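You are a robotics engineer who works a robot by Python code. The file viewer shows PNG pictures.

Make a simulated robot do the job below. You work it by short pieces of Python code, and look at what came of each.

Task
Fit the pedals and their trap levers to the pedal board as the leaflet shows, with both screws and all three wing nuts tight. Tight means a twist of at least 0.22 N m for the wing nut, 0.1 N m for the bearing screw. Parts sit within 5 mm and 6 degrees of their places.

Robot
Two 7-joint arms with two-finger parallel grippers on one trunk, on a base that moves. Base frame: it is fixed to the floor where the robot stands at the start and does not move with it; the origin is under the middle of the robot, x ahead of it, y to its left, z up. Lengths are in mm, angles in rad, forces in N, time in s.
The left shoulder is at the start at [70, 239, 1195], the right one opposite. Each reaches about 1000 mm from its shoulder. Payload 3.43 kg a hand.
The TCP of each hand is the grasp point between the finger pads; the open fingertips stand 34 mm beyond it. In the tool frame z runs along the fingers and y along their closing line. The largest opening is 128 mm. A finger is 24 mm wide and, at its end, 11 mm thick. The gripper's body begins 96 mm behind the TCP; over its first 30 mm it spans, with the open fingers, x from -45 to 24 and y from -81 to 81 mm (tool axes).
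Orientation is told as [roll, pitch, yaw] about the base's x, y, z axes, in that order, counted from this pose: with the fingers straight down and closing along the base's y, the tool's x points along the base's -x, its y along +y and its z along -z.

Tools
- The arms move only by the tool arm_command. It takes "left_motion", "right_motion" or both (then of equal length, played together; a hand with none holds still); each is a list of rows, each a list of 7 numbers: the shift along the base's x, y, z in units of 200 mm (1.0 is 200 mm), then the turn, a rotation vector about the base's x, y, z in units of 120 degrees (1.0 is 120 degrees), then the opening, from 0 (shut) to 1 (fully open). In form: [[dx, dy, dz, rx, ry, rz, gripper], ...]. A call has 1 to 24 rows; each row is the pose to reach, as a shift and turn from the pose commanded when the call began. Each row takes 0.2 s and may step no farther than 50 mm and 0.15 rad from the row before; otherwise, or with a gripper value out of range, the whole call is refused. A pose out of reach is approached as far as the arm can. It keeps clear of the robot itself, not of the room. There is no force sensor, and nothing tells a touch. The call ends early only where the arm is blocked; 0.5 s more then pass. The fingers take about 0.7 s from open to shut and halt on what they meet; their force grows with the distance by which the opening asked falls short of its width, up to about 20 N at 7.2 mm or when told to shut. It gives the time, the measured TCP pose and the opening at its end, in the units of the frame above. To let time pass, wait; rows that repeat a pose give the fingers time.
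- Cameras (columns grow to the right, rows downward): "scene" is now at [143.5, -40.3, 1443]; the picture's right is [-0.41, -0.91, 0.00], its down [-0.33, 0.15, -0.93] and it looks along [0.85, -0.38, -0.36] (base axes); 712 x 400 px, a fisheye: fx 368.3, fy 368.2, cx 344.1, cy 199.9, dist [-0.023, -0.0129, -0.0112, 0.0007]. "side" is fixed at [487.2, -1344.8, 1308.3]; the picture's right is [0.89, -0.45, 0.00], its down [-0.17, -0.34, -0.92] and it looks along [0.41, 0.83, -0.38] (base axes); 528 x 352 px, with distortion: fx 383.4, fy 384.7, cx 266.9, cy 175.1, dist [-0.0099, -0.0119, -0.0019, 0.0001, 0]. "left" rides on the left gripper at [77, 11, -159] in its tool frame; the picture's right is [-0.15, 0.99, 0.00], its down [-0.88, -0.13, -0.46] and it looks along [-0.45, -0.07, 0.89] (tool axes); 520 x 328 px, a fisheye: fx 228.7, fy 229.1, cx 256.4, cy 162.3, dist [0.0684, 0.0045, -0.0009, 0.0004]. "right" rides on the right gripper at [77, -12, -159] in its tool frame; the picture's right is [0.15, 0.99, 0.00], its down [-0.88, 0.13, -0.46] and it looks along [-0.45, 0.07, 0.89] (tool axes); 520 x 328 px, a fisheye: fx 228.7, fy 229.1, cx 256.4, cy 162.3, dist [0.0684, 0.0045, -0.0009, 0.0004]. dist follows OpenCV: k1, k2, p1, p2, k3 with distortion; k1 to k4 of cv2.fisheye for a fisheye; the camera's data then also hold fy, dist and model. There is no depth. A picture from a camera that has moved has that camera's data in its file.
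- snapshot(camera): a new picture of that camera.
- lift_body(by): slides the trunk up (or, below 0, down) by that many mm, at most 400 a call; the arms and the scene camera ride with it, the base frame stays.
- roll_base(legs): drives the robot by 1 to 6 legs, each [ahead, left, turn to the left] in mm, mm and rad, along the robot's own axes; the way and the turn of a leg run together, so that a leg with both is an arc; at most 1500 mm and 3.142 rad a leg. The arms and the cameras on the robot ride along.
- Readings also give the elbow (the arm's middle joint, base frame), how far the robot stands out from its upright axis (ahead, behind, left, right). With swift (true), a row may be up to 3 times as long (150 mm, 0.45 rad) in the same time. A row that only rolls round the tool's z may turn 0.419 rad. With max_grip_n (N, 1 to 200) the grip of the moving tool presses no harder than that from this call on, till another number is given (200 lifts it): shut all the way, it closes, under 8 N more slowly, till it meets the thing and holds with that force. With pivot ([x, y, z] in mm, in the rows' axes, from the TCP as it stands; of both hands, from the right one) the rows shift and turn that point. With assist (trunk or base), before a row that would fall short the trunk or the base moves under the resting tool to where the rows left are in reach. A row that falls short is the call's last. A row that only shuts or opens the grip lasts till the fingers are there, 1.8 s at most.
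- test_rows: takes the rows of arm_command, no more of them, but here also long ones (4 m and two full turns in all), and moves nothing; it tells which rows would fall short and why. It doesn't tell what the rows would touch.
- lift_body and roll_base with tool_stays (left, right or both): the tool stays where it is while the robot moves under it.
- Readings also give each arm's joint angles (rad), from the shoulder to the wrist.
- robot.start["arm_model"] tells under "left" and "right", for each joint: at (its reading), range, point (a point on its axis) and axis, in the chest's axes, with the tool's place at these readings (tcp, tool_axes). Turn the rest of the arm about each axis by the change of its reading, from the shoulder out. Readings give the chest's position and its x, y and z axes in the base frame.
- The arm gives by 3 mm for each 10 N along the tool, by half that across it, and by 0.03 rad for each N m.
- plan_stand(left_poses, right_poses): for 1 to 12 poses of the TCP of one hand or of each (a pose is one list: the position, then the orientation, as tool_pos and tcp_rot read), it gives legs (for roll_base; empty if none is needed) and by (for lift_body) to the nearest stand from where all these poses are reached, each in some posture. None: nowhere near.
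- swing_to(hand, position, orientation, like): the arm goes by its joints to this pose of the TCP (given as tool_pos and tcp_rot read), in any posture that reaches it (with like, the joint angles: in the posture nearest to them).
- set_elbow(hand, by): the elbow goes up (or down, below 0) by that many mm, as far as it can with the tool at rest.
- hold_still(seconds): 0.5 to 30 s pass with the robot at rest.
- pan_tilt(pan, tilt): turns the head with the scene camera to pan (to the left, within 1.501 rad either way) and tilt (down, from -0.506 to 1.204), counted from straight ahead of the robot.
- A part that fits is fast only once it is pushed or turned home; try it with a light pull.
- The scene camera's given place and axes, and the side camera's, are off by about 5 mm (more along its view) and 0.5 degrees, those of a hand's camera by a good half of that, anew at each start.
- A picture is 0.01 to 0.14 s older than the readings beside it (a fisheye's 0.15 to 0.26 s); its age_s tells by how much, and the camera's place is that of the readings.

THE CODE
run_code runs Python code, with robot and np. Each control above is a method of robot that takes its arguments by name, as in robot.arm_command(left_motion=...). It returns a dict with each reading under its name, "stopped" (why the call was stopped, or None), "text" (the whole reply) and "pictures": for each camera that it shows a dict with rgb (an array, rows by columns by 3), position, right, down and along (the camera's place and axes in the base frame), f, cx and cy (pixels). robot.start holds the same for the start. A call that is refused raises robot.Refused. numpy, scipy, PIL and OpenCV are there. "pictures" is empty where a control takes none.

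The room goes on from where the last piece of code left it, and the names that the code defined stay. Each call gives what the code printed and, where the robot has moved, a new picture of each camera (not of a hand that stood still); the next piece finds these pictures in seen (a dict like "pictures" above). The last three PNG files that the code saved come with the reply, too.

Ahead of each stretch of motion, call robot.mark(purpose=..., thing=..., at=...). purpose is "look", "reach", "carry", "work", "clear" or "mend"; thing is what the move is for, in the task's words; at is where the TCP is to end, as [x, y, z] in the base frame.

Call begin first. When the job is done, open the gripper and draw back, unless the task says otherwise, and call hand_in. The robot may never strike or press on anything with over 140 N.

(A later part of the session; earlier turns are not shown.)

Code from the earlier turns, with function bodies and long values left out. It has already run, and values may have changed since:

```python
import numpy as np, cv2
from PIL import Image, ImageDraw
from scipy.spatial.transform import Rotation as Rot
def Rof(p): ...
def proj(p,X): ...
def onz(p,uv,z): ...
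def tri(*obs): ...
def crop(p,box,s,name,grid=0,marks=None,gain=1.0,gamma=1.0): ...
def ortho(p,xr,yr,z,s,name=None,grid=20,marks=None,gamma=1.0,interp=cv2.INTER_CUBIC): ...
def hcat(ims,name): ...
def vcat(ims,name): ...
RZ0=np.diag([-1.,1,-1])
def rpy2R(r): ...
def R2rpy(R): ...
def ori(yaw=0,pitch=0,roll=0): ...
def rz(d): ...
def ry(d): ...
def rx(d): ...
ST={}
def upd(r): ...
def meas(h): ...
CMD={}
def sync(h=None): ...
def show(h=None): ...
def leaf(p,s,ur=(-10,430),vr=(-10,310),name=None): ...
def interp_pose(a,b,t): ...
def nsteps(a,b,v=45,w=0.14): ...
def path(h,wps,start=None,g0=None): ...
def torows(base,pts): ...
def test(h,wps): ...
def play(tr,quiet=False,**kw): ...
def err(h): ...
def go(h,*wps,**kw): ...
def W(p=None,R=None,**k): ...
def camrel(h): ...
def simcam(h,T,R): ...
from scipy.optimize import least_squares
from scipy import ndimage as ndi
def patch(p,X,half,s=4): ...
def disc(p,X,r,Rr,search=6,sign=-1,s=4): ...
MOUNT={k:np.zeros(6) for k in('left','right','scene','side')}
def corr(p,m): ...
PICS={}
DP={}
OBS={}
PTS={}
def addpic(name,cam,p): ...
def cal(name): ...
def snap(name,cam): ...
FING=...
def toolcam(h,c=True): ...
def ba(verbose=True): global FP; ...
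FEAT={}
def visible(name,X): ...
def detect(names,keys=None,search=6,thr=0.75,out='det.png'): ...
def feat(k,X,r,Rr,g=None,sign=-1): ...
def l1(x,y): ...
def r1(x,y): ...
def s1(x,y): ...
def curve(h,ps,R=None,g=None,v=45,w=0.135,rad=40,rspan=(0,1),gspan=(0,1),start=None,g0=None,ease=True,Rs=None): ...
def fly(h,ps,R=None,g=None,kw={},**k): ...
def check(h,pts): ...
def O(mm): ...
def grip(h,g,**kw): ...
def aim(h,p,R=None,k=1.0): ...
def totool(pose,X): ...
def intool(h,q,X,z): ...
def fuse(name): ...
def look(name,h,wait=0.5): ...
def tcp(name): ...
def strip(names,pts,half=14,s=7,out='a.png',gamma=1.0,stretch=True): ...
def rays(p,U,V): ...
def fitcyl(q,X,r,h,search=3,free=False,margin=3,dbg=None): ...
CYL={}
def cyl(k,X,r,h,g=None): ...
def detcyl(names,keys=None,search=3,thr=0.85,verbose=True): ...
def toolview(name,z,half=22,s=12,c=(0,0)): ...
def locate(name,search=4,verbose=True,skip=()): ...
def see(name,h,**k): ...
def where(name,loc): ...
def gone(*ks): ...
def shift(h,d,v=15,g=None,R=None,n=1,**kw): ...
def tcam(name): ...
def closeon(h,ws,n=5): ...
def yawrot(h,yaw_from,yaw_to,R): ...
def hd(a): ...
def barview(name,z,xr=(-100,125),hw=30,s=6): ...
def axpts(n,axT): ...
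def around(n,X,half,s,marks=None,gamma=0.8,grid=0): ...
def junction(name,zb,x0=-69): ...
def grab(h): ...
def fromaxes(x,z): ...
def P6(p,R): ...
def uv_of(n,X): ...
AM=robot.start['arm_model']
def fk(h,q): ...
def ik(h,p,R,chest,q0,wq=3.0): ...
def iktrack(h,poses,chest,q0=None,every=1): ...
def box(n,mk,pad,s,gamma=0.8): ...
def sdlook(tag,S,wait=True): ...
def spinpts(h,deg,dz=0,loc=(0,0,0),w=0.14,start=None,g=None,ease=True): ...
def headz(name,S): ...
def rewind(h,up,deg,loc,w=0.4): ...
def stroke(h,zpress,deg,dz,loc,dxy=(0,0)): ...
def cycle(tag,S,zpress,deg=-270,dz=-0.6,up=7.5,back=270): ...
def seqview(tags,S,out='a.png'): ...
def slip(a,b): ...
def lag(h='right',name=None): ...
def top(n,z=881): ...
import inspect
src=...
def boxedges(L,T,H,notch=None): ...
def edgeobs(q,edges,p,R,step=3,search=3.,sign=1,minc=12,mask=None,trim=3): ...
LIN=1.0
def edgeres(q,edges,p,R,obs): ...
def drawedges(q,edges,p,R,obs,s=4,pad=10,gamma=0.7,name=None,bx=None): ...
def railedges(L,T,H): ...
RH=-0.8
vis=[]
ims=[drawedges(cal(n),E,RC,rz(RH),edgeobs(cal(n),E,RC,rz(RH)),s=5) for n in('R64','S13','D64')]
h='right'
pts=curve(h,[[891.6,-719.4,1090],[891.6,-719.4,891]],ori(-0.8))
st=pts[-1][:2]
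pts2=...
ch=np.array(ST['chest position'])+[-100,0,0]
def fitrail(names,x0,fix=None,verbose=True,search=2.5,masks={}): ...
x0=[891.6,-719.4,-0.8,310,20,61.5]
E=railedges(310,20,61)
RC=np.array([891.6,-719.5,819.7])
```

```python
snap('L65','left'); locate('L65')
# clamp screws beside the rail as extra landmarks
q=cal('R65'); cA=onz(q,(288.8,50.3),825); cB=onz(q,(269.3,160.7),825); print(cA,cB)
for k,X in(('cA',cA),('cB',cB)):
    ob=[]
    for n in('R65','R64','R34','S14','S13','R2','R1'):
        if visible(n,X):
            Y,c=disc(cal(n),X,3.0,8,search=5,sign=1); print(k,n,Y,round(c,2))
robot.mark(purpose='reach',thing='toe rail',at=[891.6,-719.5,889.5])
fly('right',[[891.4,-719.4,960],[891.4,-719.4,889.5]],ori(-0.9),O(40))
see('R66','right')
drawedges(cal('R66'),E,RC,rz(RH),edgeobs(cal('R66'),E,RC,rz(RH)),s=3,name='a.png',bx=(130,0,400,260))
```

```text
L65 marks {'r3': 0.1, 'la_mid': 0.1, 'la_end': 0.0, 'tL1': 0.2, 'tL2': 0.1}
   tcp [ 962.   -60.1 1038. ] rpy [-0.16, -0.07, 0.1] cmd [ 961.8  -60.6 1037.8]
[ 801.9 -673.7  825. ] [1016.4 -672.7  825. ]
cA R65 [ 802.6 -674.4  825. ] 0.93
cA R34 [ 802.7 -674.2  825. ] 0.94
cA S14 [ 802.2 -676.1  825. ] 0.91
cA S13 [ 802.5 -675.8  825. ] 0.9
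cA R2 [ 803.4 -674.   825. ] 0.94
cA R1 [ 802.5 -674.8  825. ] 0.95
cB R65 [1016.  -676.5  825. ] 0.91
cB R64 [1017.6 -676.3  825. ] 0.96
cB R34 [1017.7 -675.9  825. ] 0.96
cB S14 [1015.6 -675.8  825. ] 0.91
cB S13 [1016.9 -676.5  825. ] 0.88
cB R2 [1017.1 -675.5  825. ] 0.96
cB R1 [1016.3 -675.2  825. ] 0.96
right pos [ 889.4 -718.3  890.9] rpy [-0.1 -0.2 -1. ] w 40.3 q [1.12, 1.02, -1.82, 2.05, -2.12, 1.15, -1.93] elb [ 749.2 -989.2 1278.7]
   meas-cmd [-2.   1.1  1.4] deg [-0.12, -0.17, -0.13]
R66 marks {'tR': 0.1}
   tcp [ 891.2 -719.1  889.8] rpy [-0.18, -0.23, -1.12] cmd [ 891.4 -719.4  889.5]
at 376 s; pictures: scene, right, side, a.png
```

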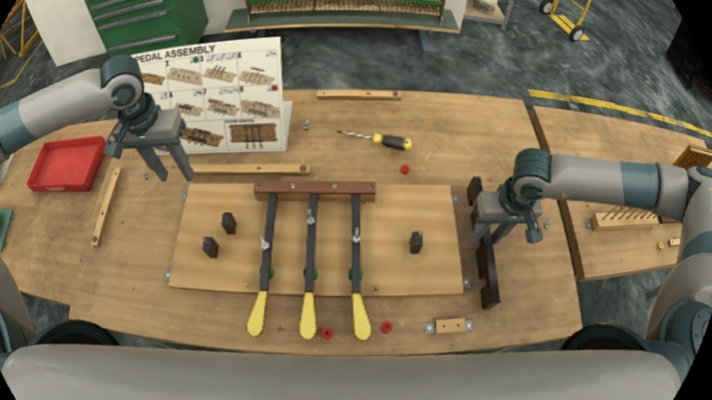

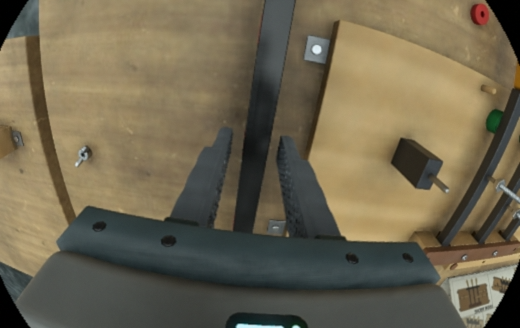

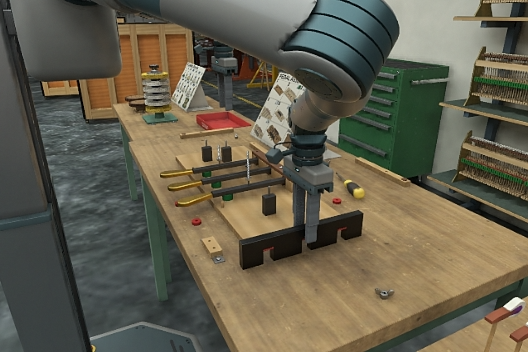

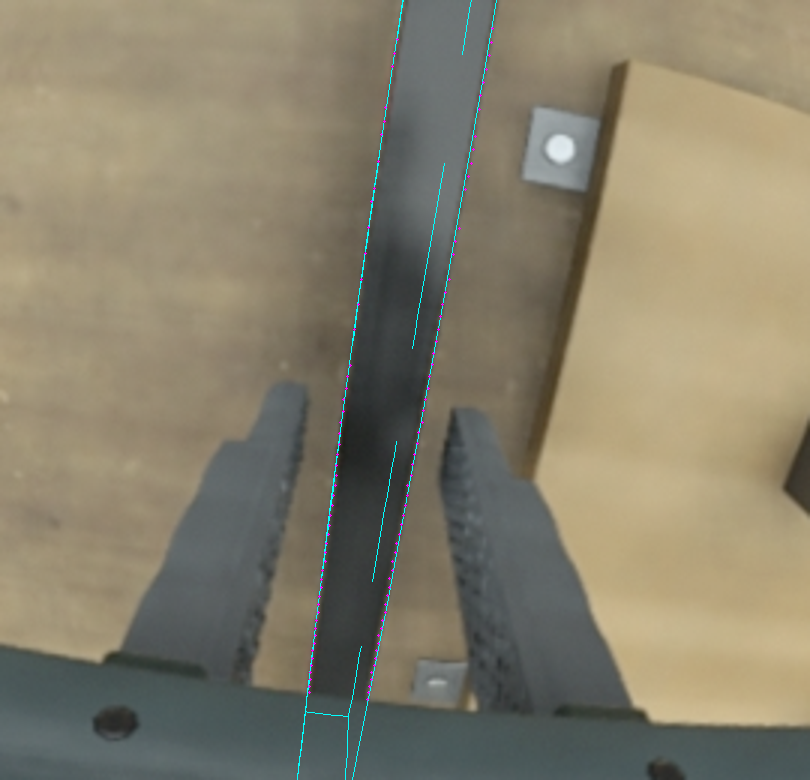

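```python
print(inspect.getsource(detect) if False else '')
h='right'; p,R=CMD[h]
play({h:[(p,R,O(30)),(p,R,O(22)),(p,R,O(16))]},max_grip_n=200,quiet=True); grip(h,0,quiet=True)
see('R67','right'); show('right')
ob=[]
for n in('R65','R34','R2','R1','S14','S13','R66','R67'):
    Y,c=disc(cal(n),[802.6,-674.4,825],3.3,7.5,search=5,sign=1); print(n,Y,round(c,2)); ob.append((cal(n),proj(cal(n),Y)))
print(tri(*ob[:6]), tri(*ob))
for n in('R66','R67'):
    print(n,'r2',disc(cal(n),PTS['r2'],*FEAT['r2'][:2],search=4), FEAT['r2'], 'dR',fitcyl(cal(n),PTS['dR'],*CYL['dR']),PTS['dR'])
drawedges(cal('R67'),E,RC,rz(RH),edgeobs(cal('R67'),E,RC,rz(RH)),s=3,name='a.png',bx=(130,0,400,260))
```

```text
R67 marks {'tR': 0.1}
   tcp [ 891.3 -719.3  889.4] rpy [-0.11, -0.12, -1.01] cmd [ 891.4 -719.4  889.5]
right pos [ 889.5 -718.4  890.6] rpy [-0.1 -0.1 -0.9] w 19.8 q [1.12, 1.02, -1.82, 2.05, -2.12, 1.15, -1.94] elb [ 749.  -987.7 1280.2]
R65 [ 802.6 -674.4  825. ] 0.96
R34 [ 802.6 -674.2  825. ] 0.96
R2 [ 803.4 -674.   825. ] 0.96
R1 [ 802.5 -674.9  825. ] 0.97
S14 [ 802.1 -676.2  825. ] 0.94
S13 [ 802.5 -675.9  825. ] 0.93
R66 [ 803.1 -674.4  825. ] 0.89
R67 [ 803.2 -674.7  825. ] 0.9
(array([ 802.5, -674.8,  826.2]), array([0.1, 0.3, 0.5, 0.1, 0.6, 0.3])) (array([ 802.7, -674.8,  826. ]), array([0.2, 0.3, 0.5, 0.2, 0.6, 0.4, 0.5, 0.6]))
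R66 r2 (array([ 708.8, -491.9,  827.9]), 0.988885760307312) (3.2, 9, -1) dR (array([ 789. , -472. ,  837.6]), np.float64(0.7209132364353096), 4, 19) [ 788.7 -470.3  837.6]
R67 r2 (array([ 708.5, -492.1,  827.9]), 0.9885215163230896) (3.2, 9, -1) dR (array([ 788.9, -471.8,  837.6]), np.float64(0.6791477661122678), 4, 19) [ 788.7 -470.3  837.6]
at 378 s; pictures: scene, right, side, a.png
```

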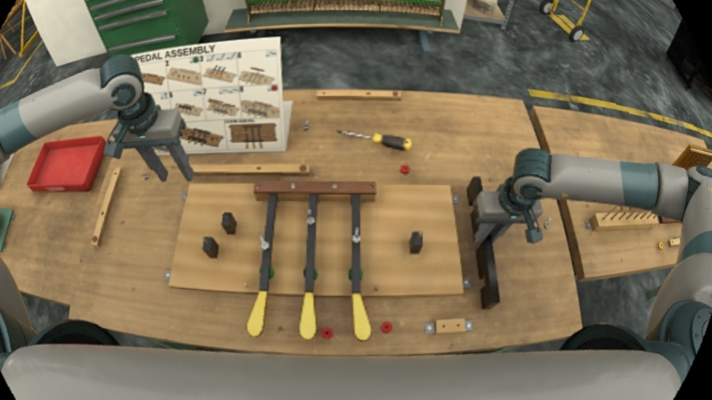

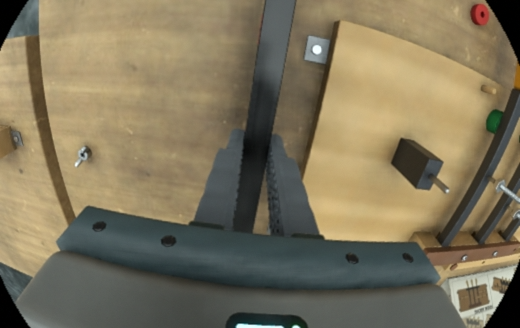

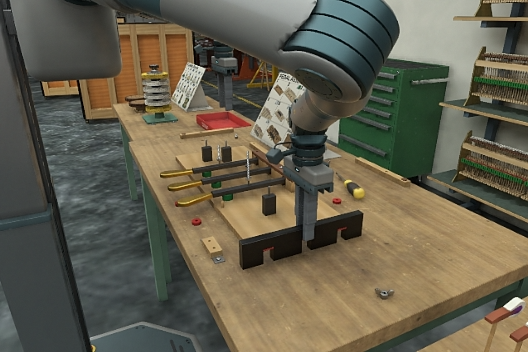

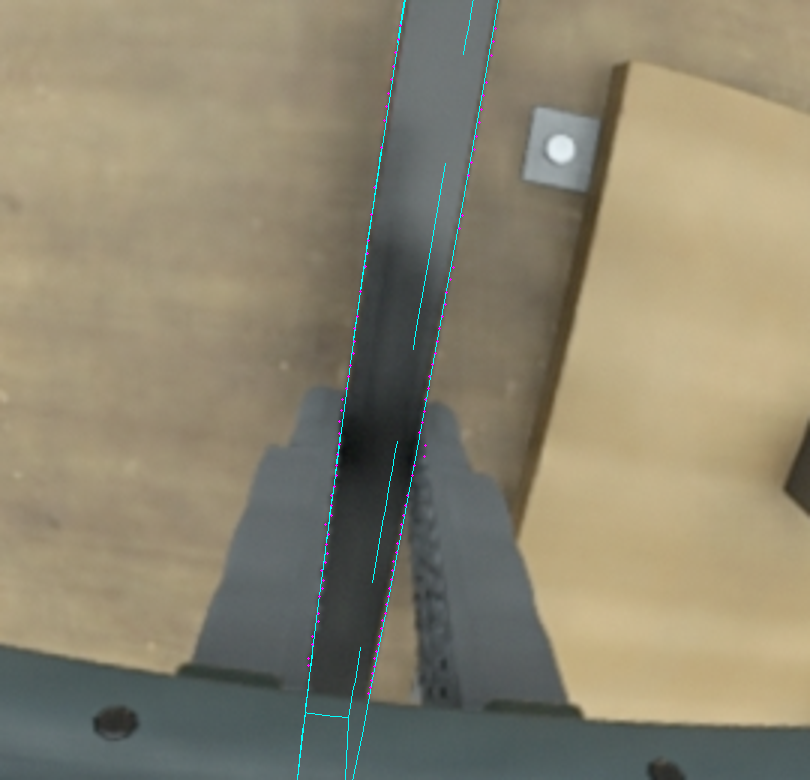

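```python
feat('cA',[802.6,-674.6,826],3.3,7.5,sign=1)
def addobs(n,k,sig=0.3,search=4):
    Y,c=disc(cal(n),PTS[k],*FEAT[k][:2],search=search,sign=FEAT[k][2])
    if c>0.8: OBS[(n,k)]=(*proj(cal(n),Y),sig)
    return c
def refit(name,verbose=True):
    cam,p=PICS[name]; ks=[k[1] for k in OBS if k[0]==name]
    X=np.array([PTS[k] for k in ks]); o=np.array([OBS[(name,k)] for k in ks]); q0=corr(p,MOUNT[cam])
    def f(d):
        e=(proj(corr(q0,d),X)-o[:,:2])/o[:,2:]; e=e/np.sqrt(np.sqrt(1+(e*e).sum(1,keepdims=True)/4))
        return np.r_[e.ravel(),d/np.array([.8]*3+[.0015]*3)]
    s=least_squares(f,np.zeros(6),x_scale=[1,1,1,.002,.002,.002]); DP[name]=s.x
    e=np.linalg.norm(proj(cal(name),X)-o[:,:2],axis=1)
    if verbose:
        print(name,'marks',{k:round(float(a),1) for k,a in zip(ks,e)})
        if cam in FING: T=tcp(name); print('   tcp',T[0],'rpy',np.round(np.degrees(R2rpy(T[1])),2).tolist())
for n in('R65','R66','R67'):
    addobs(n,'cA'); addobs(n,'r2'); refit(n)
def fitpose(n,E,p,R,dofs,mask=None,search=2.5,minc=10,q=None):
    q=q or cal(n); x=np.zeros(6)
    def pr(x): return p+x[:3],Rot.from_rotvec(np.radians(x[3:])).as_matrix()@R
    for it in range(3):
        ob=edgeobs(q,E,*pr(x),search=search,mask=mask,minc=minc)
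        def f(y):
            z=np.zeros(6); z[dofs]=y[:-1]; return np.r_[edgeres(q,E,*pr(z),ob)-y[-1],y[-1],0.1*y[:-1]]
        s=least_squares(f,np.r_[x[dofs],0],loss='soft_l1',f_scale=0.3); x[dofs]=s.x[:-1]
    print(n,'fit',np.round(x,2).tolist(),'bias',round(s.x[-1],2),'rms',np.sqrt((s.fun**2).mean()).round(2),len(ob)); return pr(x)+(ob,)
p66,R66_,_=fitpose('R66',E,RC,rz(RH),[1,5]); p67,R67_,_=fitpose('R67',E,RC,rz(RH),[1,5],mask=lambda X:X[0]<870)
p65,R65_,_=fitpose('R65',E,RC,rz(RH),[0,1,5],minc=6)
q=cal('R65'); g=q['rgb'].astype(float).mean(2)
for xs in(np.arange(728,746,1.5),np.arange(1038,1056,1.5)):
    pp=proj(q,[[x,-719.5+(x-891.6)*np.tan(np.radians(-0.8)),880.7] for x in xs]); print(np.c_[xs,pp[:,1],ndi.map_coordinates(g,pp.T[::-1],order=1)].T)
T,R=tcp('R67'); LOC=R.T@(p67-T); RLOC=R.T@R67_; print('rail bottom centre in tool',LOC,np.degrees(Rot.from_matrix(RLOC@RZ0).as_rotvec()).round(2).tolist())
```

```text
R65 marks {'r1': 0.2, 'r2': 0.1, 'lb_mid': 0.0, 'tL2': 0.1, 'cA': 0.0}
   tcp [ 889.7 -719.5 1085.6] rpy [0.06, -0.03, -0.56]
R66 marks {'tR': 0.4, 'cA': 0.2, 'r2': 0.1}
   tcp [ 890.8 -719.1  890. ] rpy [-0.17, -0.2, -1.14]
R67 marks {'tR': 0.4, 'cA': 0.3, 'r2': 0.0}
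   tcp [ 891.  -719.2  889.4] rpy [-0.1, -0.08, -1.06]
R66 fit [0.0, 0.02, 0.0, 0.0, 0.0, -0.13] bias -0.13 rms 0.35 123
R67 fit [0.0, -0.02, 0.0, 0.0, 0.0, -0.28] bias 0.1 rms 0.25 43
R65 fit [-1.21, 0.44, 0.0, 0.0, 0.0, -0.08] bias 0.02 rms 0.37 154
[[728.  729.5 731.  732.5 734.  735.5 737.  738.5 740.  741.5 743.  744.5]
 [ -4.1  -3.1  -2.1  -1.1  -0.1   0.9   1.9   2.9   3.9   4.9   5.9   6.9]
 [  0.    0.    0.    0.    0.  113.1  91.9  83.7  83.6  83.7  85.1  85.9]]
[[1038.  1039.5 1041.  1042.5 1044.  1045.5 1047.  1048.5 1050.  1051.5 1053.  1054.5]
 [ 181.5  182.1  182.8  183.5  184.2  184.8  185.5  186.2  186.8  187.5  188.2  188.8]
 [  44.2   42.5   40.1   47.5   65.    99.7  124.8  141.2  145.5  145.3  143.9  142.8]]
rail bottom centre in tool [-0.6 -0.2 69.7] [-0.1, 0.08, 0.02]
at 378 s; pictures: none, as the robot has not moved
```

```python
LOC=np.array([0.0,-0.2,69.7])
DC=(PTS['dL']+PTS['dR'])/2; DH=np.degrees(np.arctan2(*(PTS['dR']-PTS['dL'])[[1,0]])); print(DC,DH)
h='right'
pts=curve(h,[[891.4,-719.4,1020],[800,-490,1020],[DC[0],DC[1],1000],[DC[0],DC[1],945]],ori(DH),rspan=(0.17,0.72),v=40,w=0.12)
if check(h,pts):
    robot.mark(purpose='carry',thing='toe rail',at=[DC[0],DC[1],907.4])
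    play({h:pts}); gone('cA')
    see('R68','right',skip=('dL','dR')); snap('S15','scene'); locate('S15',skip=('dL','dR')); snap('D65','side'); locate('D65',skip=('dL','dR'))
    def railpose(n): T,R=tcp(n); return T+R@LOC,R@RLOC
    p,R=railpose('R68'); print(p,np.degrees(Rot.from_matrix(R).as_euler('xyz')).round(2).tolist())
    drawedges(cal('R68'),E,p,R,edgeobs(cal('R68'),E,p,R),s=3,name='a.png',bx=(60,0,460,260))
    vcat([drawedges(cal(n),E,p,R,edgeobs(cal(n),E,p,R),s=7,pad=16) for n in('S15','D65')],'b.png')
```

```text
[ 789.5 -332.   837.6] -90.31989863209364
21 rows: every row is in reach
right pos [ 788.9 -332.3  945.6] rpy [  0.1  -0.1 -90.1] w 19.8 q [1.03, 0.11, -1.71, 2.07, -2.14, 1.66, 0.4] elb [ 890.8 -655.2 1173.2]
   meas-cmd [-0.6 -0.3  0.6] deg [-0.12, -0.11, 0.19]
R68 marks {'r2': 0.2, 'lb_mid': 0.1}
   tcp [ 789.6 -332.2  945.4] rpy [-0.01, -0.14, -90.1] cmd [ 789.5 -332.   945. ]
S15 marks {'r1': 0.1, 'r2': 0.2, 'la_mid': 0.1, 'la_end': 0.1, 'lb_mid': 0.1, 'knot': 0.3}
D65 marks {'r2': 0.1, 'r3': 0.1}
[ 789.4 -332.4  875.7] [0.09, -0.05, -90.12]
at 384 s; pictures: scene, right, side, a.png, b.png
```

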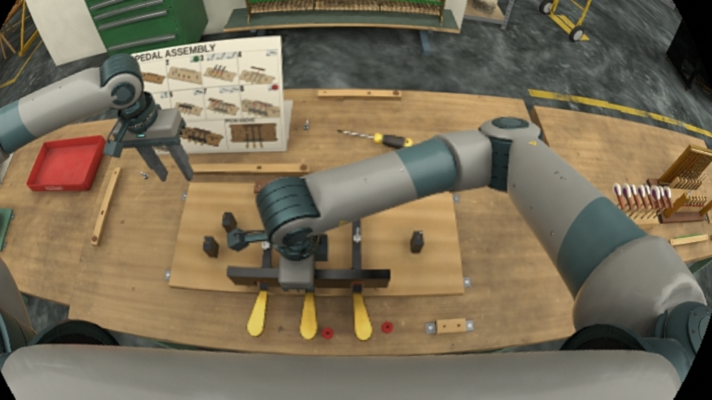

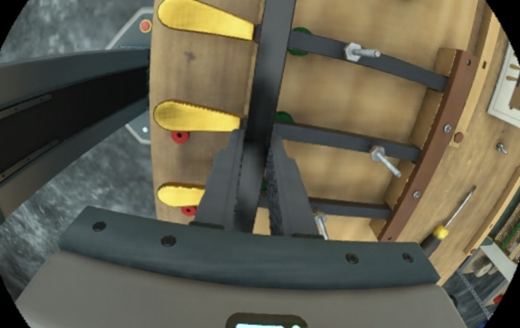

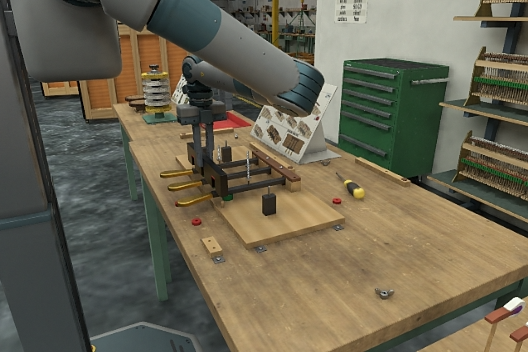

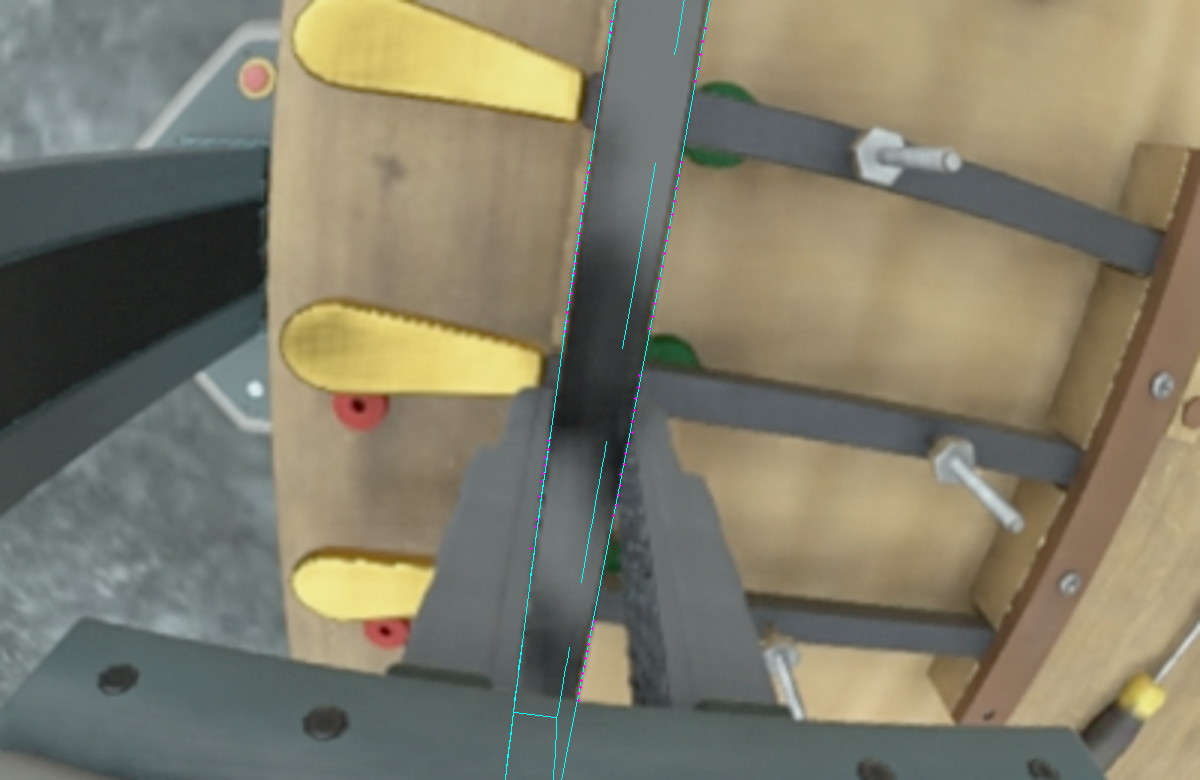

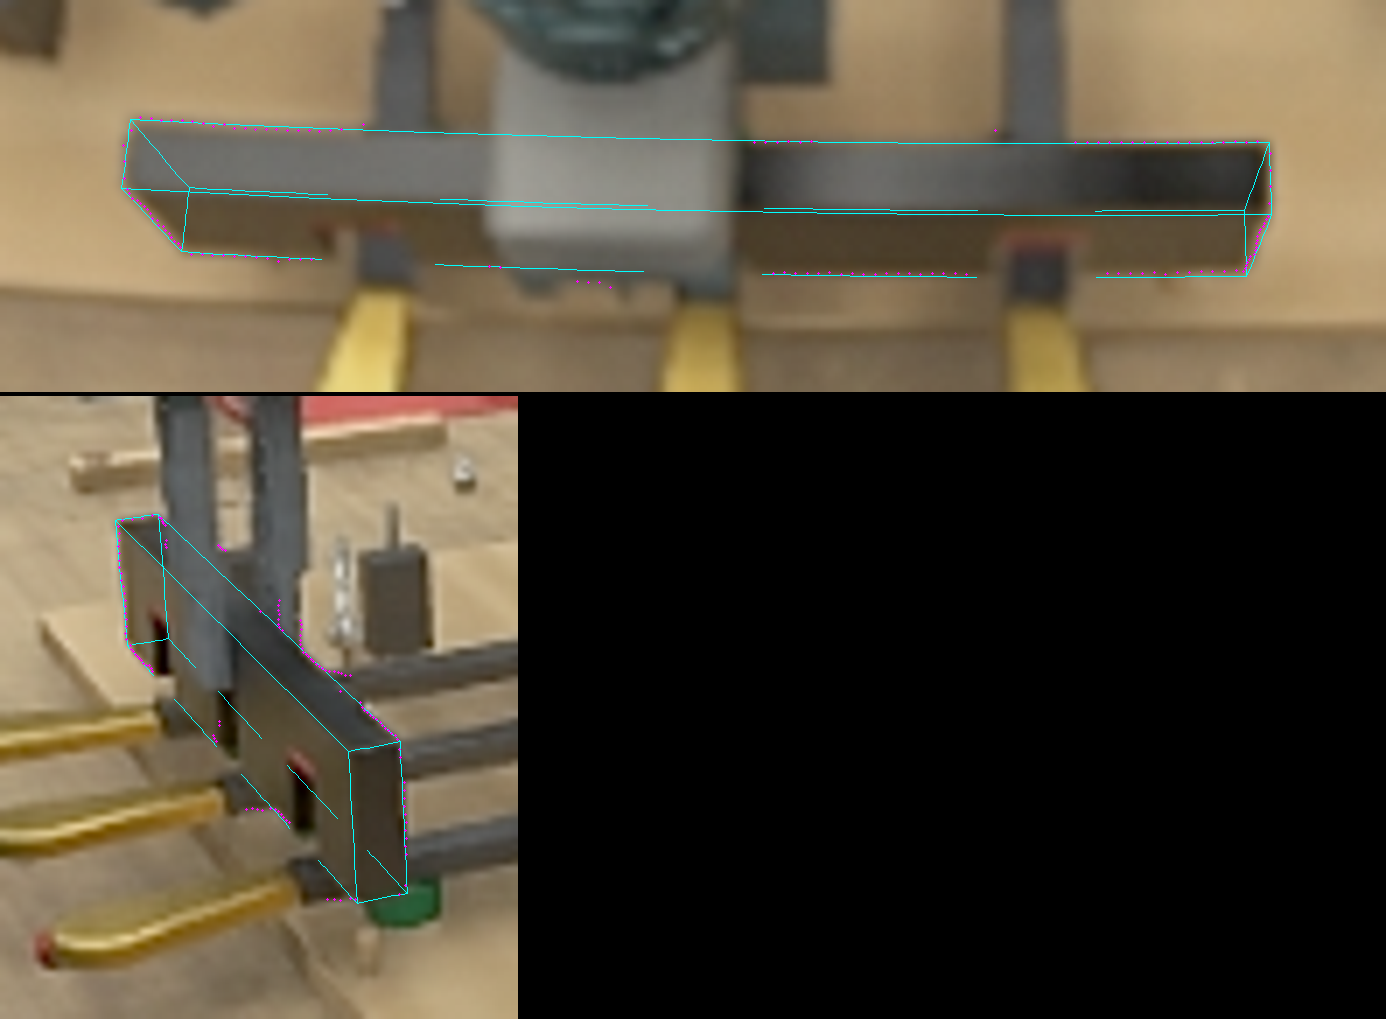

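```python
print({k:v.round(1).tolist() for k,v in PTS.items()})
for k in('dL','dR'):
    print(k,[n for (n,kk) in OBS if kk==k])
addobs('R68','r1'); refit('R68')
p,R=railpose('R68'); print(p,np.degrees(Rot.from_matrix(R).as_euler('xyz')).round(2).tolist())
fitpose('R68',E,p,R,[0,5],minc=6)
_=fitpose('S15',E,p,R,[0,1,5],mask=lambda X:abs(X[1]+332)>112)
near={k:sorted([(np.linalg.norm(cal(n)['position']-PTS[k]),n) for n in PICS if n in DP and PICS[n][0] in('left','right') and visible(n,PTS[k])])[:14] for k in('dL','dR')}
print({k:[(int(a),b) for a,b in v] for k,v in near.items()})
rows=[]
for k in('dL','dR'):
    ims=[]
    for d,n in near[k][:14:2]:
        a=np.linspace(0,6.283,9)[:-1]; X=PTS[k]
        im=around(n,X+[0,0,9],16,6,marks=[X,X+[0,0,18]]); ImageDraw.Draw(im).text((1,1),n,fill='cyan'); ims.append(im)
    rows.append(hcat(ims,'c.png') or Image.open('c.png').copy())
vcat(rows,'a.png')
```

```text
{'g1': [699.9, 0.8, 835.6], 'g2': [758.9, -90.9, 835.6], 'g3': [1167.5, -319.4, 835.6], 'r1': [696.0, -368.6, 827.8], 'r2': [708.3, -491.6, 827.9], 'r3': [1101.7, -555.6, 827.9], 'cap0': [705.3, 105.5, 829.7], 'cap1': [785.4, 125.1, 829.7], 'cap2': [877.6, 147.9, 829.6], 'cap3': [957.5, 167.6, 829.6], 'la_pad': [880.7, 260.4, 839.0], 'la_mid': [959.5, 259.9, 837.3], 'la_end': [1089.4, 259.2, 837.3], 'lb_pad': [1094.5, -300.0, 838.1], 'lb_mid': [1096.0, -185.9, 837.3], 'hL': [1015.8, -285.7, 869.4], 'hR': [1015.5, -380.8, 869.4], 'knot': [703.0, -269.6, 819.3], 'g2old': [718.2, -140.0, 835.6], 'p1': [821.1, -237.5, 837.7], 'p2': [820.5, -332.3, 837.6], 'p3': [820.0, -427.5, 837.7], 'dL': [790.3, -193.7, 837.7], 'dR': [788.7, -470.3, 837.6], 'gp1': [821.5, -237.0, 837.6], 'wn2': [1240.5, -296.5, 829.0], 'sL': [1016.2, -203.5, 869.4], 'sR': [1014.6, -463.2, 869.4], 'gp2':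 [820.2, -331.5, 837.7], 'gp3': [819.6, -426.7, 837.7], 'tL1': [866.5, -106.7, 915.1], 'tL2': [926.5, -142.3, 915.1], 'tR': [883.9, -558.3, 915.2], 'cA': [802.6, -674.6, 826.0]}
dL ['L6', 'L7', 'S2', 'L13', 'L14', 'S6', 'R19', 'R20', 'S7', 'S8', 'L23', 'S9', 'S10', 'R35', 'R36', 'S11', 'R37', 'R38', 'R40', 'R42', 'R43', 'R45', 'R47', 'R48', 'R50', 'S12', 'S13']
dR ['S1', 'S2', 'L8', 'L9', 'L10', 'L13', 'L14', 'S6', 'R10', 'R11', 'R12', 'R19', 'R20', 'R21', 'S7', 'S8', 'S9', 'R23', 'R29', 'S10', 'R41', 'R42', 'R44', 'R45', 'R46', 'R47', 'R48', 'R49', 'R50', 'R51', 'R52', 'R54', 'R55', 'R56', 'R57', 'R58', 'R59', 'R60', 'R61', 'S12', 'S13', 'S14']
R68 marks {'r2': 0.2, 'lb_mid': 0.1}
   tcp [ 789.6 -332.2  945.4] rpy [-0.01, -0.14, -90.1]
[ 789.4 -332.4  875.7] [0.09, -0.05, -90.12]
R68 fit [-0.03, 0.0, 0.0, 0.0, 0.0, -0.03] bias 0.07 rms 0.48 94
S15 fit [0.34, -0.05, 0.0, 0.0, 0.0, 0.2] bias -0.24 rms 0.28 96
{'dL': [(201, 'L10'), (213, 'L9'), (225, 'L8'), (233, 'L7'), (234, 'L6'), (236, 'L14'), (240, 'L5'), (245, 'R12'), (250, 'L13'), (253, 'R20'), (262, 'R11'), (269, 'R19'), (271, 'R10'), (285, 'L4')], 'dR': [(223, 'R7'), (237, 'R6'), (242, 'R20'), (248, 'L14'), (249, 'R16'), (257, 'R19'), (260, 'L13'), (266, 'R15'), (312, 'R23'), (313, 'L10'), (320, 'R29'), (321, 'L9'), (323, 'R21'), (329, 'L8')]}
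at 384 s; pictures: c.png, a.png
```

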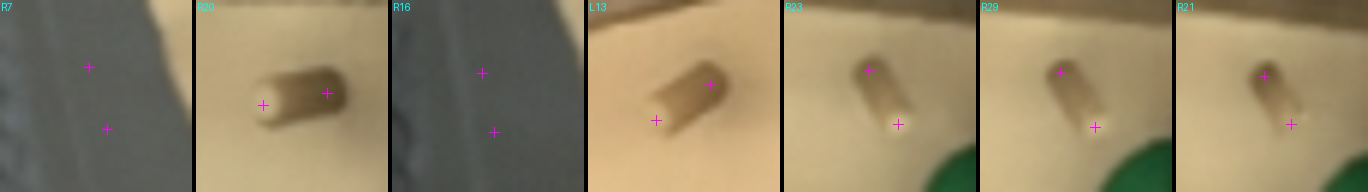

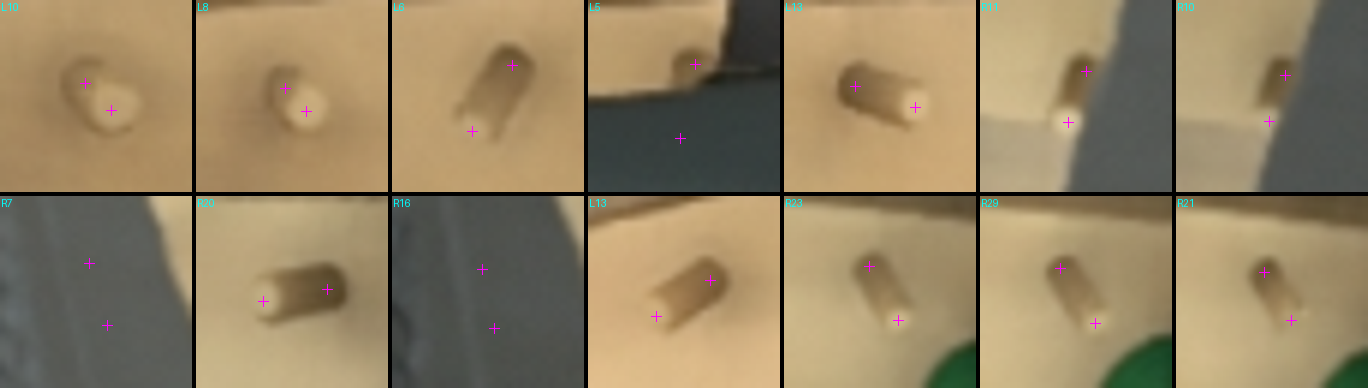

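```python
h='right'
go(h,W(None,rz(-0.25)@CMD[h][1],d=[0,0.3,-16.5],v=8))
see('R69','right',skip=('dL','dR')); snap('S16','scene'); locate('S16',skip=('dL','dR'))
p,R=railpose('R69'); print(p,np.degrees(Rot.from_matrix(R).as_euler('xyz')).round(2).tolist())
_=fitpose('S16',E,p,R,[0,1,5],mask=lambda X:abs(X[1]+332)>112)
snap('D66','side'); locate('D66',skip=('dL','dR'))
around('D66',PTS['dR']+[0,0,20],30,10,marks=[PTS['dR'],p+R@[138,0,0]]).save('a.png')
```

```text
right pos [ 790.4 -331.2  930.2] rpy [ -0.1  -0.1 -90.6] w 19.8 q [1.02, 0.11, -1.73, 2.04, -2.16, 1.63, 0.39] elb [ 886.5 -658.6 1166.5]
   meas-cmd [0.9 0.5 1.7] deg [-0.11, 0.06, -0.01]
R69 marks {'lb_mid': 0.0}
   tcp [ 790.6 -331.2  929.5] rpy [-0.2, -0.15, -90.65] cmd [ 789.5 -331.7  928.5]
S16 marks {'r1': 0.0, 'r2': 0.2, 'la_mid': 0.1, 'la_end': 0.1, 'lb_mid': 0.2, 'knot': 0.3}
[ 790.1 -331.4  859.8] [-0.1, -0.07, -90.67]
S16 fit [-0.1, -0.07, 0.0, 0.0, 0.0, 0.1] bias -0.36 rms 0.25 94
D66 marks {'r2': 0.0, 'r3': 0.0}
at 385 s; pictures: scene, right, side, a.png
```

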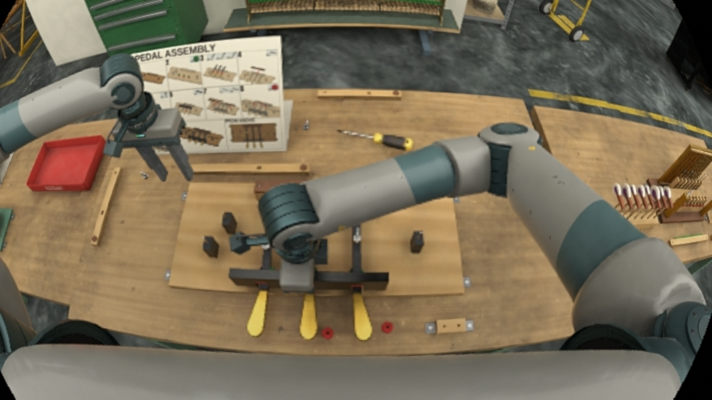

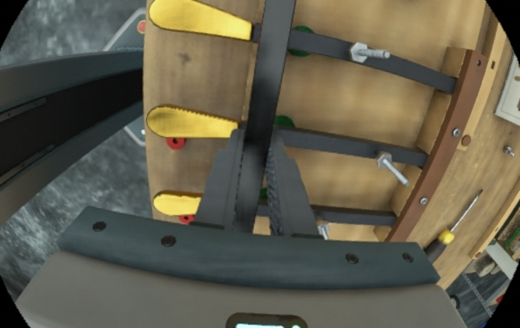

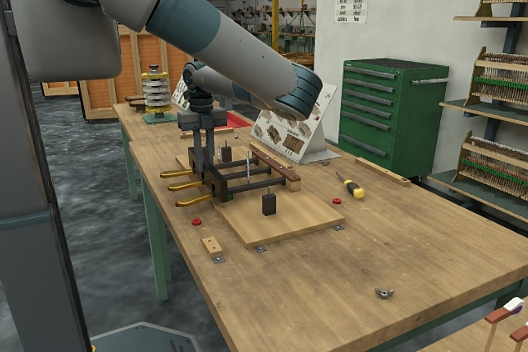

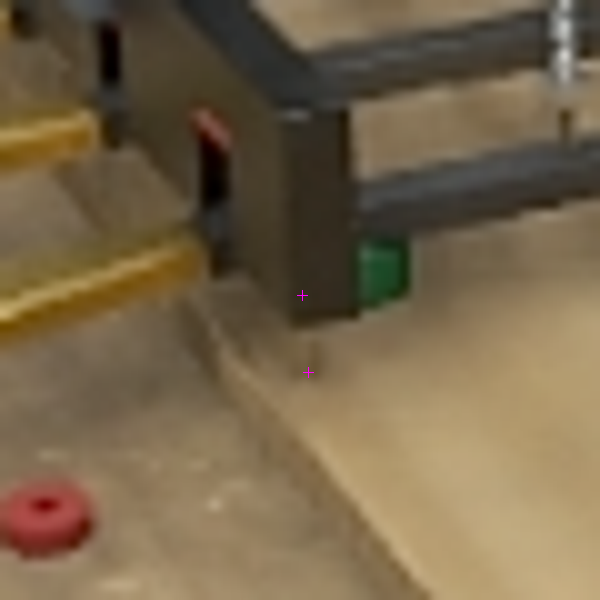

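```python
h='right'
go(h,W(None,rz(0.2)@CMD[h][1],d=[-0.5,-0.6,-2],v=3),W(None,None,d=[0,0,-8],v=3))
see('R70','right',skip=('dL','dR'))
p,R=railpose('R70'); print(p,np.degrees(Rot.from_matrix(R).as_euler('xyz')).round(2).tolist())
_=fitpose('R70',E,p,R,[0,5],minc=6)
snap('D67','side'); locate('D67',skip=('dL','dR'))
drawedges(cal('D67'),E,p,R,[],s=9,pad=16,name='a.png')
```

```text
right pos [ 790.9 -332.5  918.5] rpy [ -0.2  -0.1 -90.6] w 19.8 q [1.0, 0.12, -1.74, 2.02, -2.18, 1.62, 0.38] elb [ 883.2 -657.6 1159.1]
   meas-cmd [ 1.9 -0.2  0. ] deg [-0.11, 0.17, -0.21]
R70 marks {'lb_mid': 0.0}
   tcp [ 790.1 -332.1  918.5] rpy [-0.19, -0.1, -90.62] cmd [ 789.  -332.3  918.5]
[ 789.7 -332.2  848.8] [-0.09, -0.02, -90.64]
R70 fit [-0.02, 0.0, 0.0, 0.0, 0.0, -0.08] bias 0.1 rms 0.31 93
D67 marks {'r2': 0.0, 'r3': 0.0}
at 387 s; pictures: scene, right, side, a.png
```

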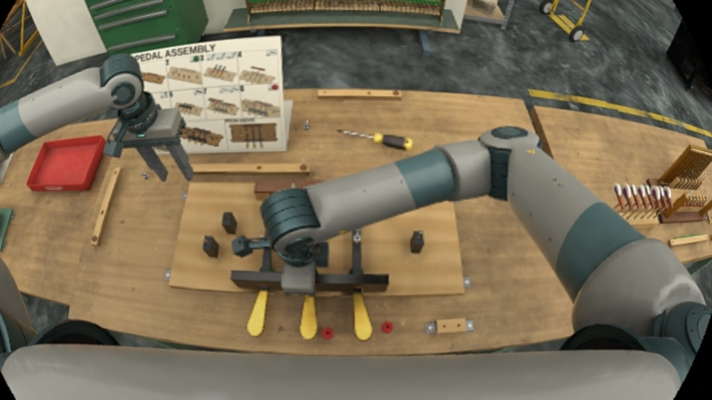

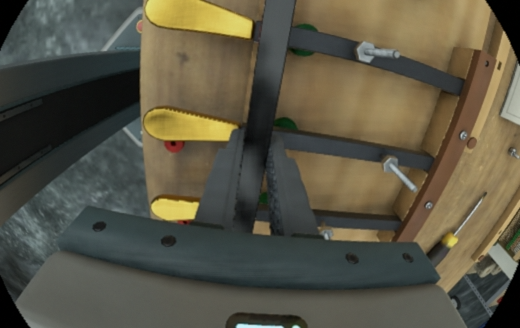

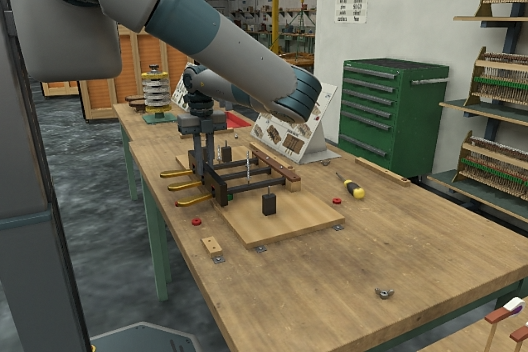

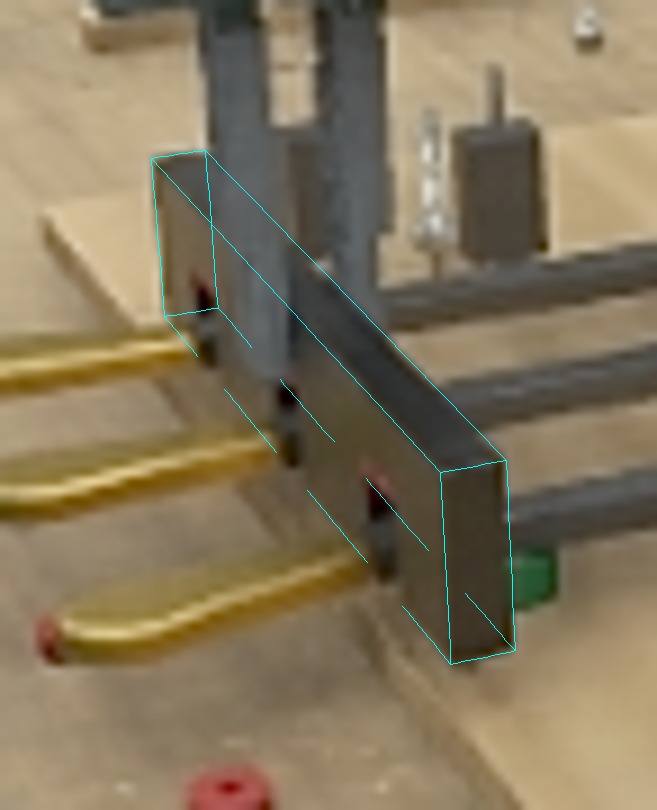

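```python
h='right'
robot.mark(purpose='work',thing='toe rail',at=[789.5,-332.1,907.4])
go(h,W(None,None,d=[0,0,-15],v=3))
see('R71','right',skip=('dL','dR'))
p,R=railpose('R71'); print(p,np.degrees(Rot.from_matrix(R).as_euler('xyz')).round(2).tolist())
_=fitpose('R71',E,p,R,[0,5],minc=6)
snap('D68','side'); locate('D68',skip=('dL','dR'))
drawedges(cal('D68'),E,np.array([789.5,-332.1,837.7]),rz(DH),[],s=9,pad=16,name='a.png')
```

```text
right pos [ 789.8 -332.6  908.6] rpy [ -0.1  -0.1 -90.6] w 19.8 q [0.99, 0.12, -1.76, 2.0, -2.2, 1.6, 0.37] elb [ 881.6 -656.3 1155. ]
   meas-cmd [ 0.8 -0.3  5.1] deg [-0.11, 0.06, -0.21]
R71 no landmarks
[ 789.5 -331.9  838.5] [-0.02, -0.02, -90.56]
R71 fit [0.01, 0.0, 0.0, 0.0, 0.0, -0.1] bias 0.09 rms 0.43 97
D68 marks {'r2': 0.1, 'r3': 0.1}
at 389 s; pictures: scene, right, side, a.png
```

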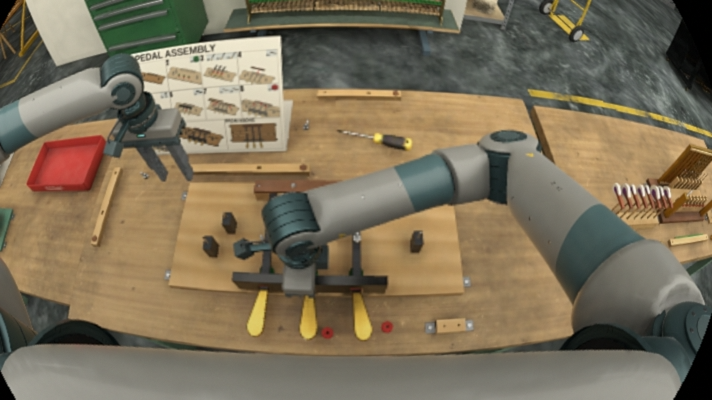

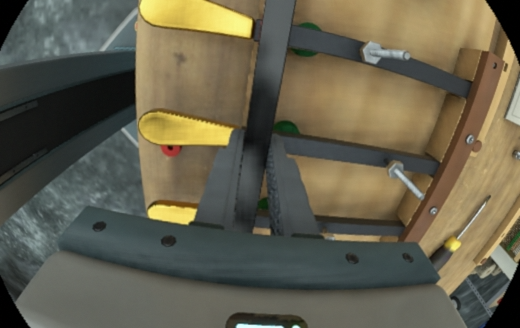

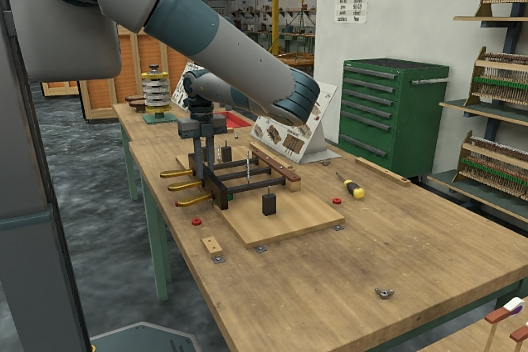

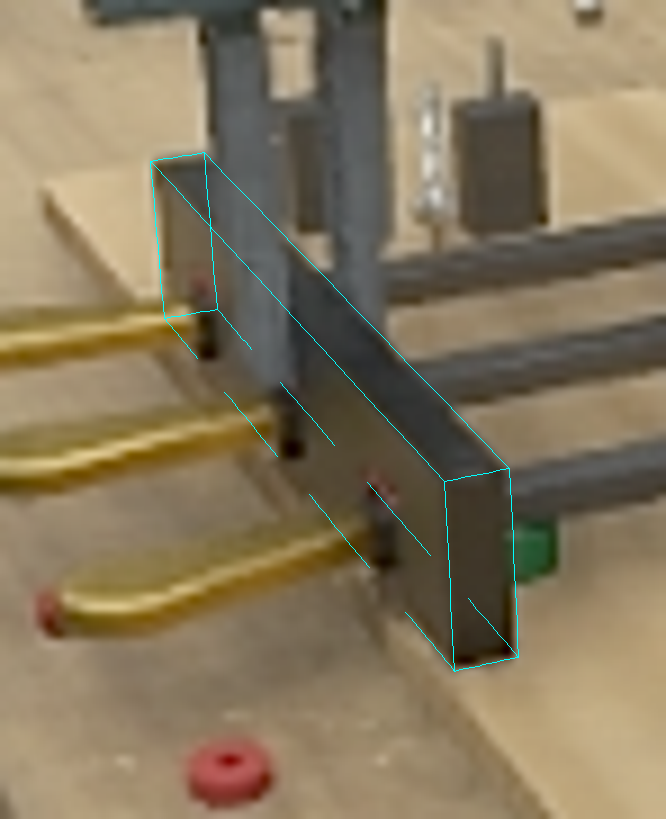

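```python
h='right'
go(h,W(None,None,d=[0,0,-3.5],v=2))
look('R72','right'); snap('D69','side'); locate('D69',skip=('dL','dR'))
def flow(a,b,pts,half=10):
    A=PICS[a][1]['rgb'].astype(np.float32).mean(2); B=PICS[b][1]['rgb'].astype(np.float32).mean(2); out=[]
    for u,v in pts:
        u=int(u); v=int(v); t=A[v-half:v+half+1,u-half:u+half+1]; M=np.array([[1,0,u-half],[0,1,v-half]],np.float32)
        try: c,M=cv2.findTransformECC(t,B,M,cv2.MOTION_TRANSLATION,(3,100,1e-5),None,3); out.append((round(float(M[0,2]-(u-half)),2),round(float(M[1,2]-(v-half)),2)))
        except Exception as e: out.append(None)
    return out
P=[(405,54),(372,50),(470,139),(150,15),(145,128),(410,188)]
print('R71->R72',flow('R71','R72',P))
print('px per mm of sinking at stud top',proj(cal('R71'),[867,-238,936])-proj(cal('R71'),[867,-238,935]))
P0=np.array([789.5,-332.1,837.7])
for n in('D68','D69'): _=fitpose(n,E,P0,rz(DH),[0,2],mask=lambda X:X[1]<-440 or X[1]>-200)
_=fitpose('D64',E,np.array([891.2,-719.5,819.7]),rz(-0.9),[0,2])
print('side shift',flow('D68','D69',[proj(cal('D68'),P0+[0,-155,5]),proj(cal('D68'),P0+[0,-155,58]),proj(cal('D68'),P0+[0,155,58])],5))
```

```text
right pos [ 789.8 -332.6  908.5] rpy [ -0.1  -0.1 -90.5] w 19.9 q [0.99, 0.12, -1.76, 2.0, -2.2, 1.6, 0.37] elb [ 880.7 -656.8 1156.9]
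   meas-cmd [ 0.8 -0.3  8.5] deg [-0.11, 0.06, -0.1]
D69 marks {'r2': 0.0, 'r3': 0.0}
R71->R72 [(0.72, 0.09), (0.44, 0.28), (0.3, 0.76), (-0.26, -0.14), (-0.63, 0.7), (0.54, 0.79)]
px per mm of sinking at stud top [1.  0.1]
D68 fit [-0.22, 0.0, -0.09, 0.0, 0.0, 0.0] bias -0.2 rms 0.41 71
D69 fit [-0.31, 0.0, -0.01, 0.0, 0.0, 0.0] bias -0.23 rms 0.38 69
D64 fit [0.03, 0.0, 0.33, 0.0, 0.0, 0.0] bias -0.16 rms 0.16 205
side shift [(0.06, 0.05), (-0.06, -0.0), (0.05, -0.04)]
at 390 s; pictures: scene, side
```

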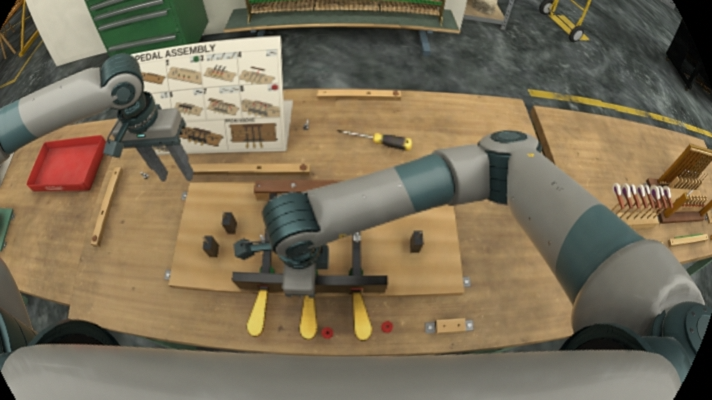

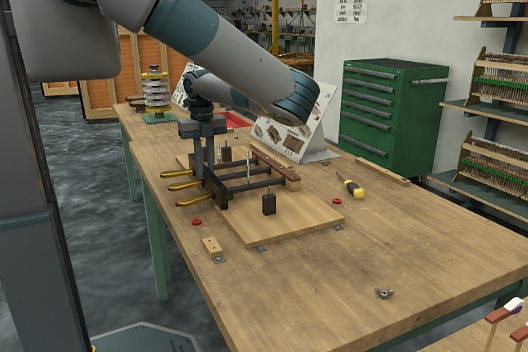

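```python
h='right'; gone('dL','dR')
robot.mark(purpose='clear',thing='toe rail',at=[789.5,-332,1000])
p,R=CMD[h]; p1=p+[0,0,7.5]
a=[(p+[0,0,4],R,0),(p1,R,O(16)),(p1,R,O(30)),(p1,R,O(42)),(p1,R,O(44))]
a+=curve(h,[p1+[0,0,60]],R,O(44),start=(p1,R),g0=O(44),ease=False,v=30)
play({h:a},quiet=True)
ra=curve('right',[[795,-345,1020],[900,-520,1070]],ori(-90),O(44))
la=curve('left',[[1012,259.6,1010],[1012,259.6,855.3]],ori(-0.3),O(44),rad=70)
if check('right',ra) and check('left',la):
    robot.mark(purpose='reach',thing='trap lever (short, left)',at=[1012,259.6,855.3])
    play({'right':ra,'left':la})
    see('L73','left'); snap('R73','right'); locate('R73'); snap('S17','scene'); locate('S17')
    ortho(cal('L73'),(860,1110),(230,290),837.6,5,'a.png',grid=10)
```

```text
8 rows: every row is in reach
12 rows: every row is in reach
right pos [ 900.4 -518.7 1070.4] rpy [ -0.1   0.  -90. ] w 44.0 q [1.26, 0.61, -1.47, 2.24, -1.82, 1.66, 0.04] elb [ 878.4 -858.4 1287.1]
   meas-cmd [0.4 1.3 0.4] deg [0.0, 0.11, -0.01]
left pos [1012.6  260.   855.8] rpy [-0.2 -0.1 -0.2] w 44.9 q [1.12, 1.05, -1.77, 0.97, 1.73, -0.95, -0.12] elb [ 735.5  195.7 1283.1]
   meas-cmd [0.6 0.4 0.5] deg [-0.17, -0.06, 0.13]
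L73 marks {'la_mid': 0.0}
   tcp [1012.5  260.4  855.5] rpy [-0.12, -0.1, -0.06] cmd [1012.   259.6  855.3]
R73 marks {'r2': 0.1, 'r3': 0.2}
   tcp [ 901.9 -519.2 1070.1] rpy [-0.27, -0.13, -90.08] cmd [ 900. -520. 1070.]
S17 marks {'r1': 0.1, 'r2': 0.2, 'la_mid': 0.2, 'la_end': 0.1, 'lb_mid': 0.1, 'knot': 0.3, 'tL1': 0.4, 'tL2': 0.3}
at 397 s; pictures: scene, right, left, side, a.png
```

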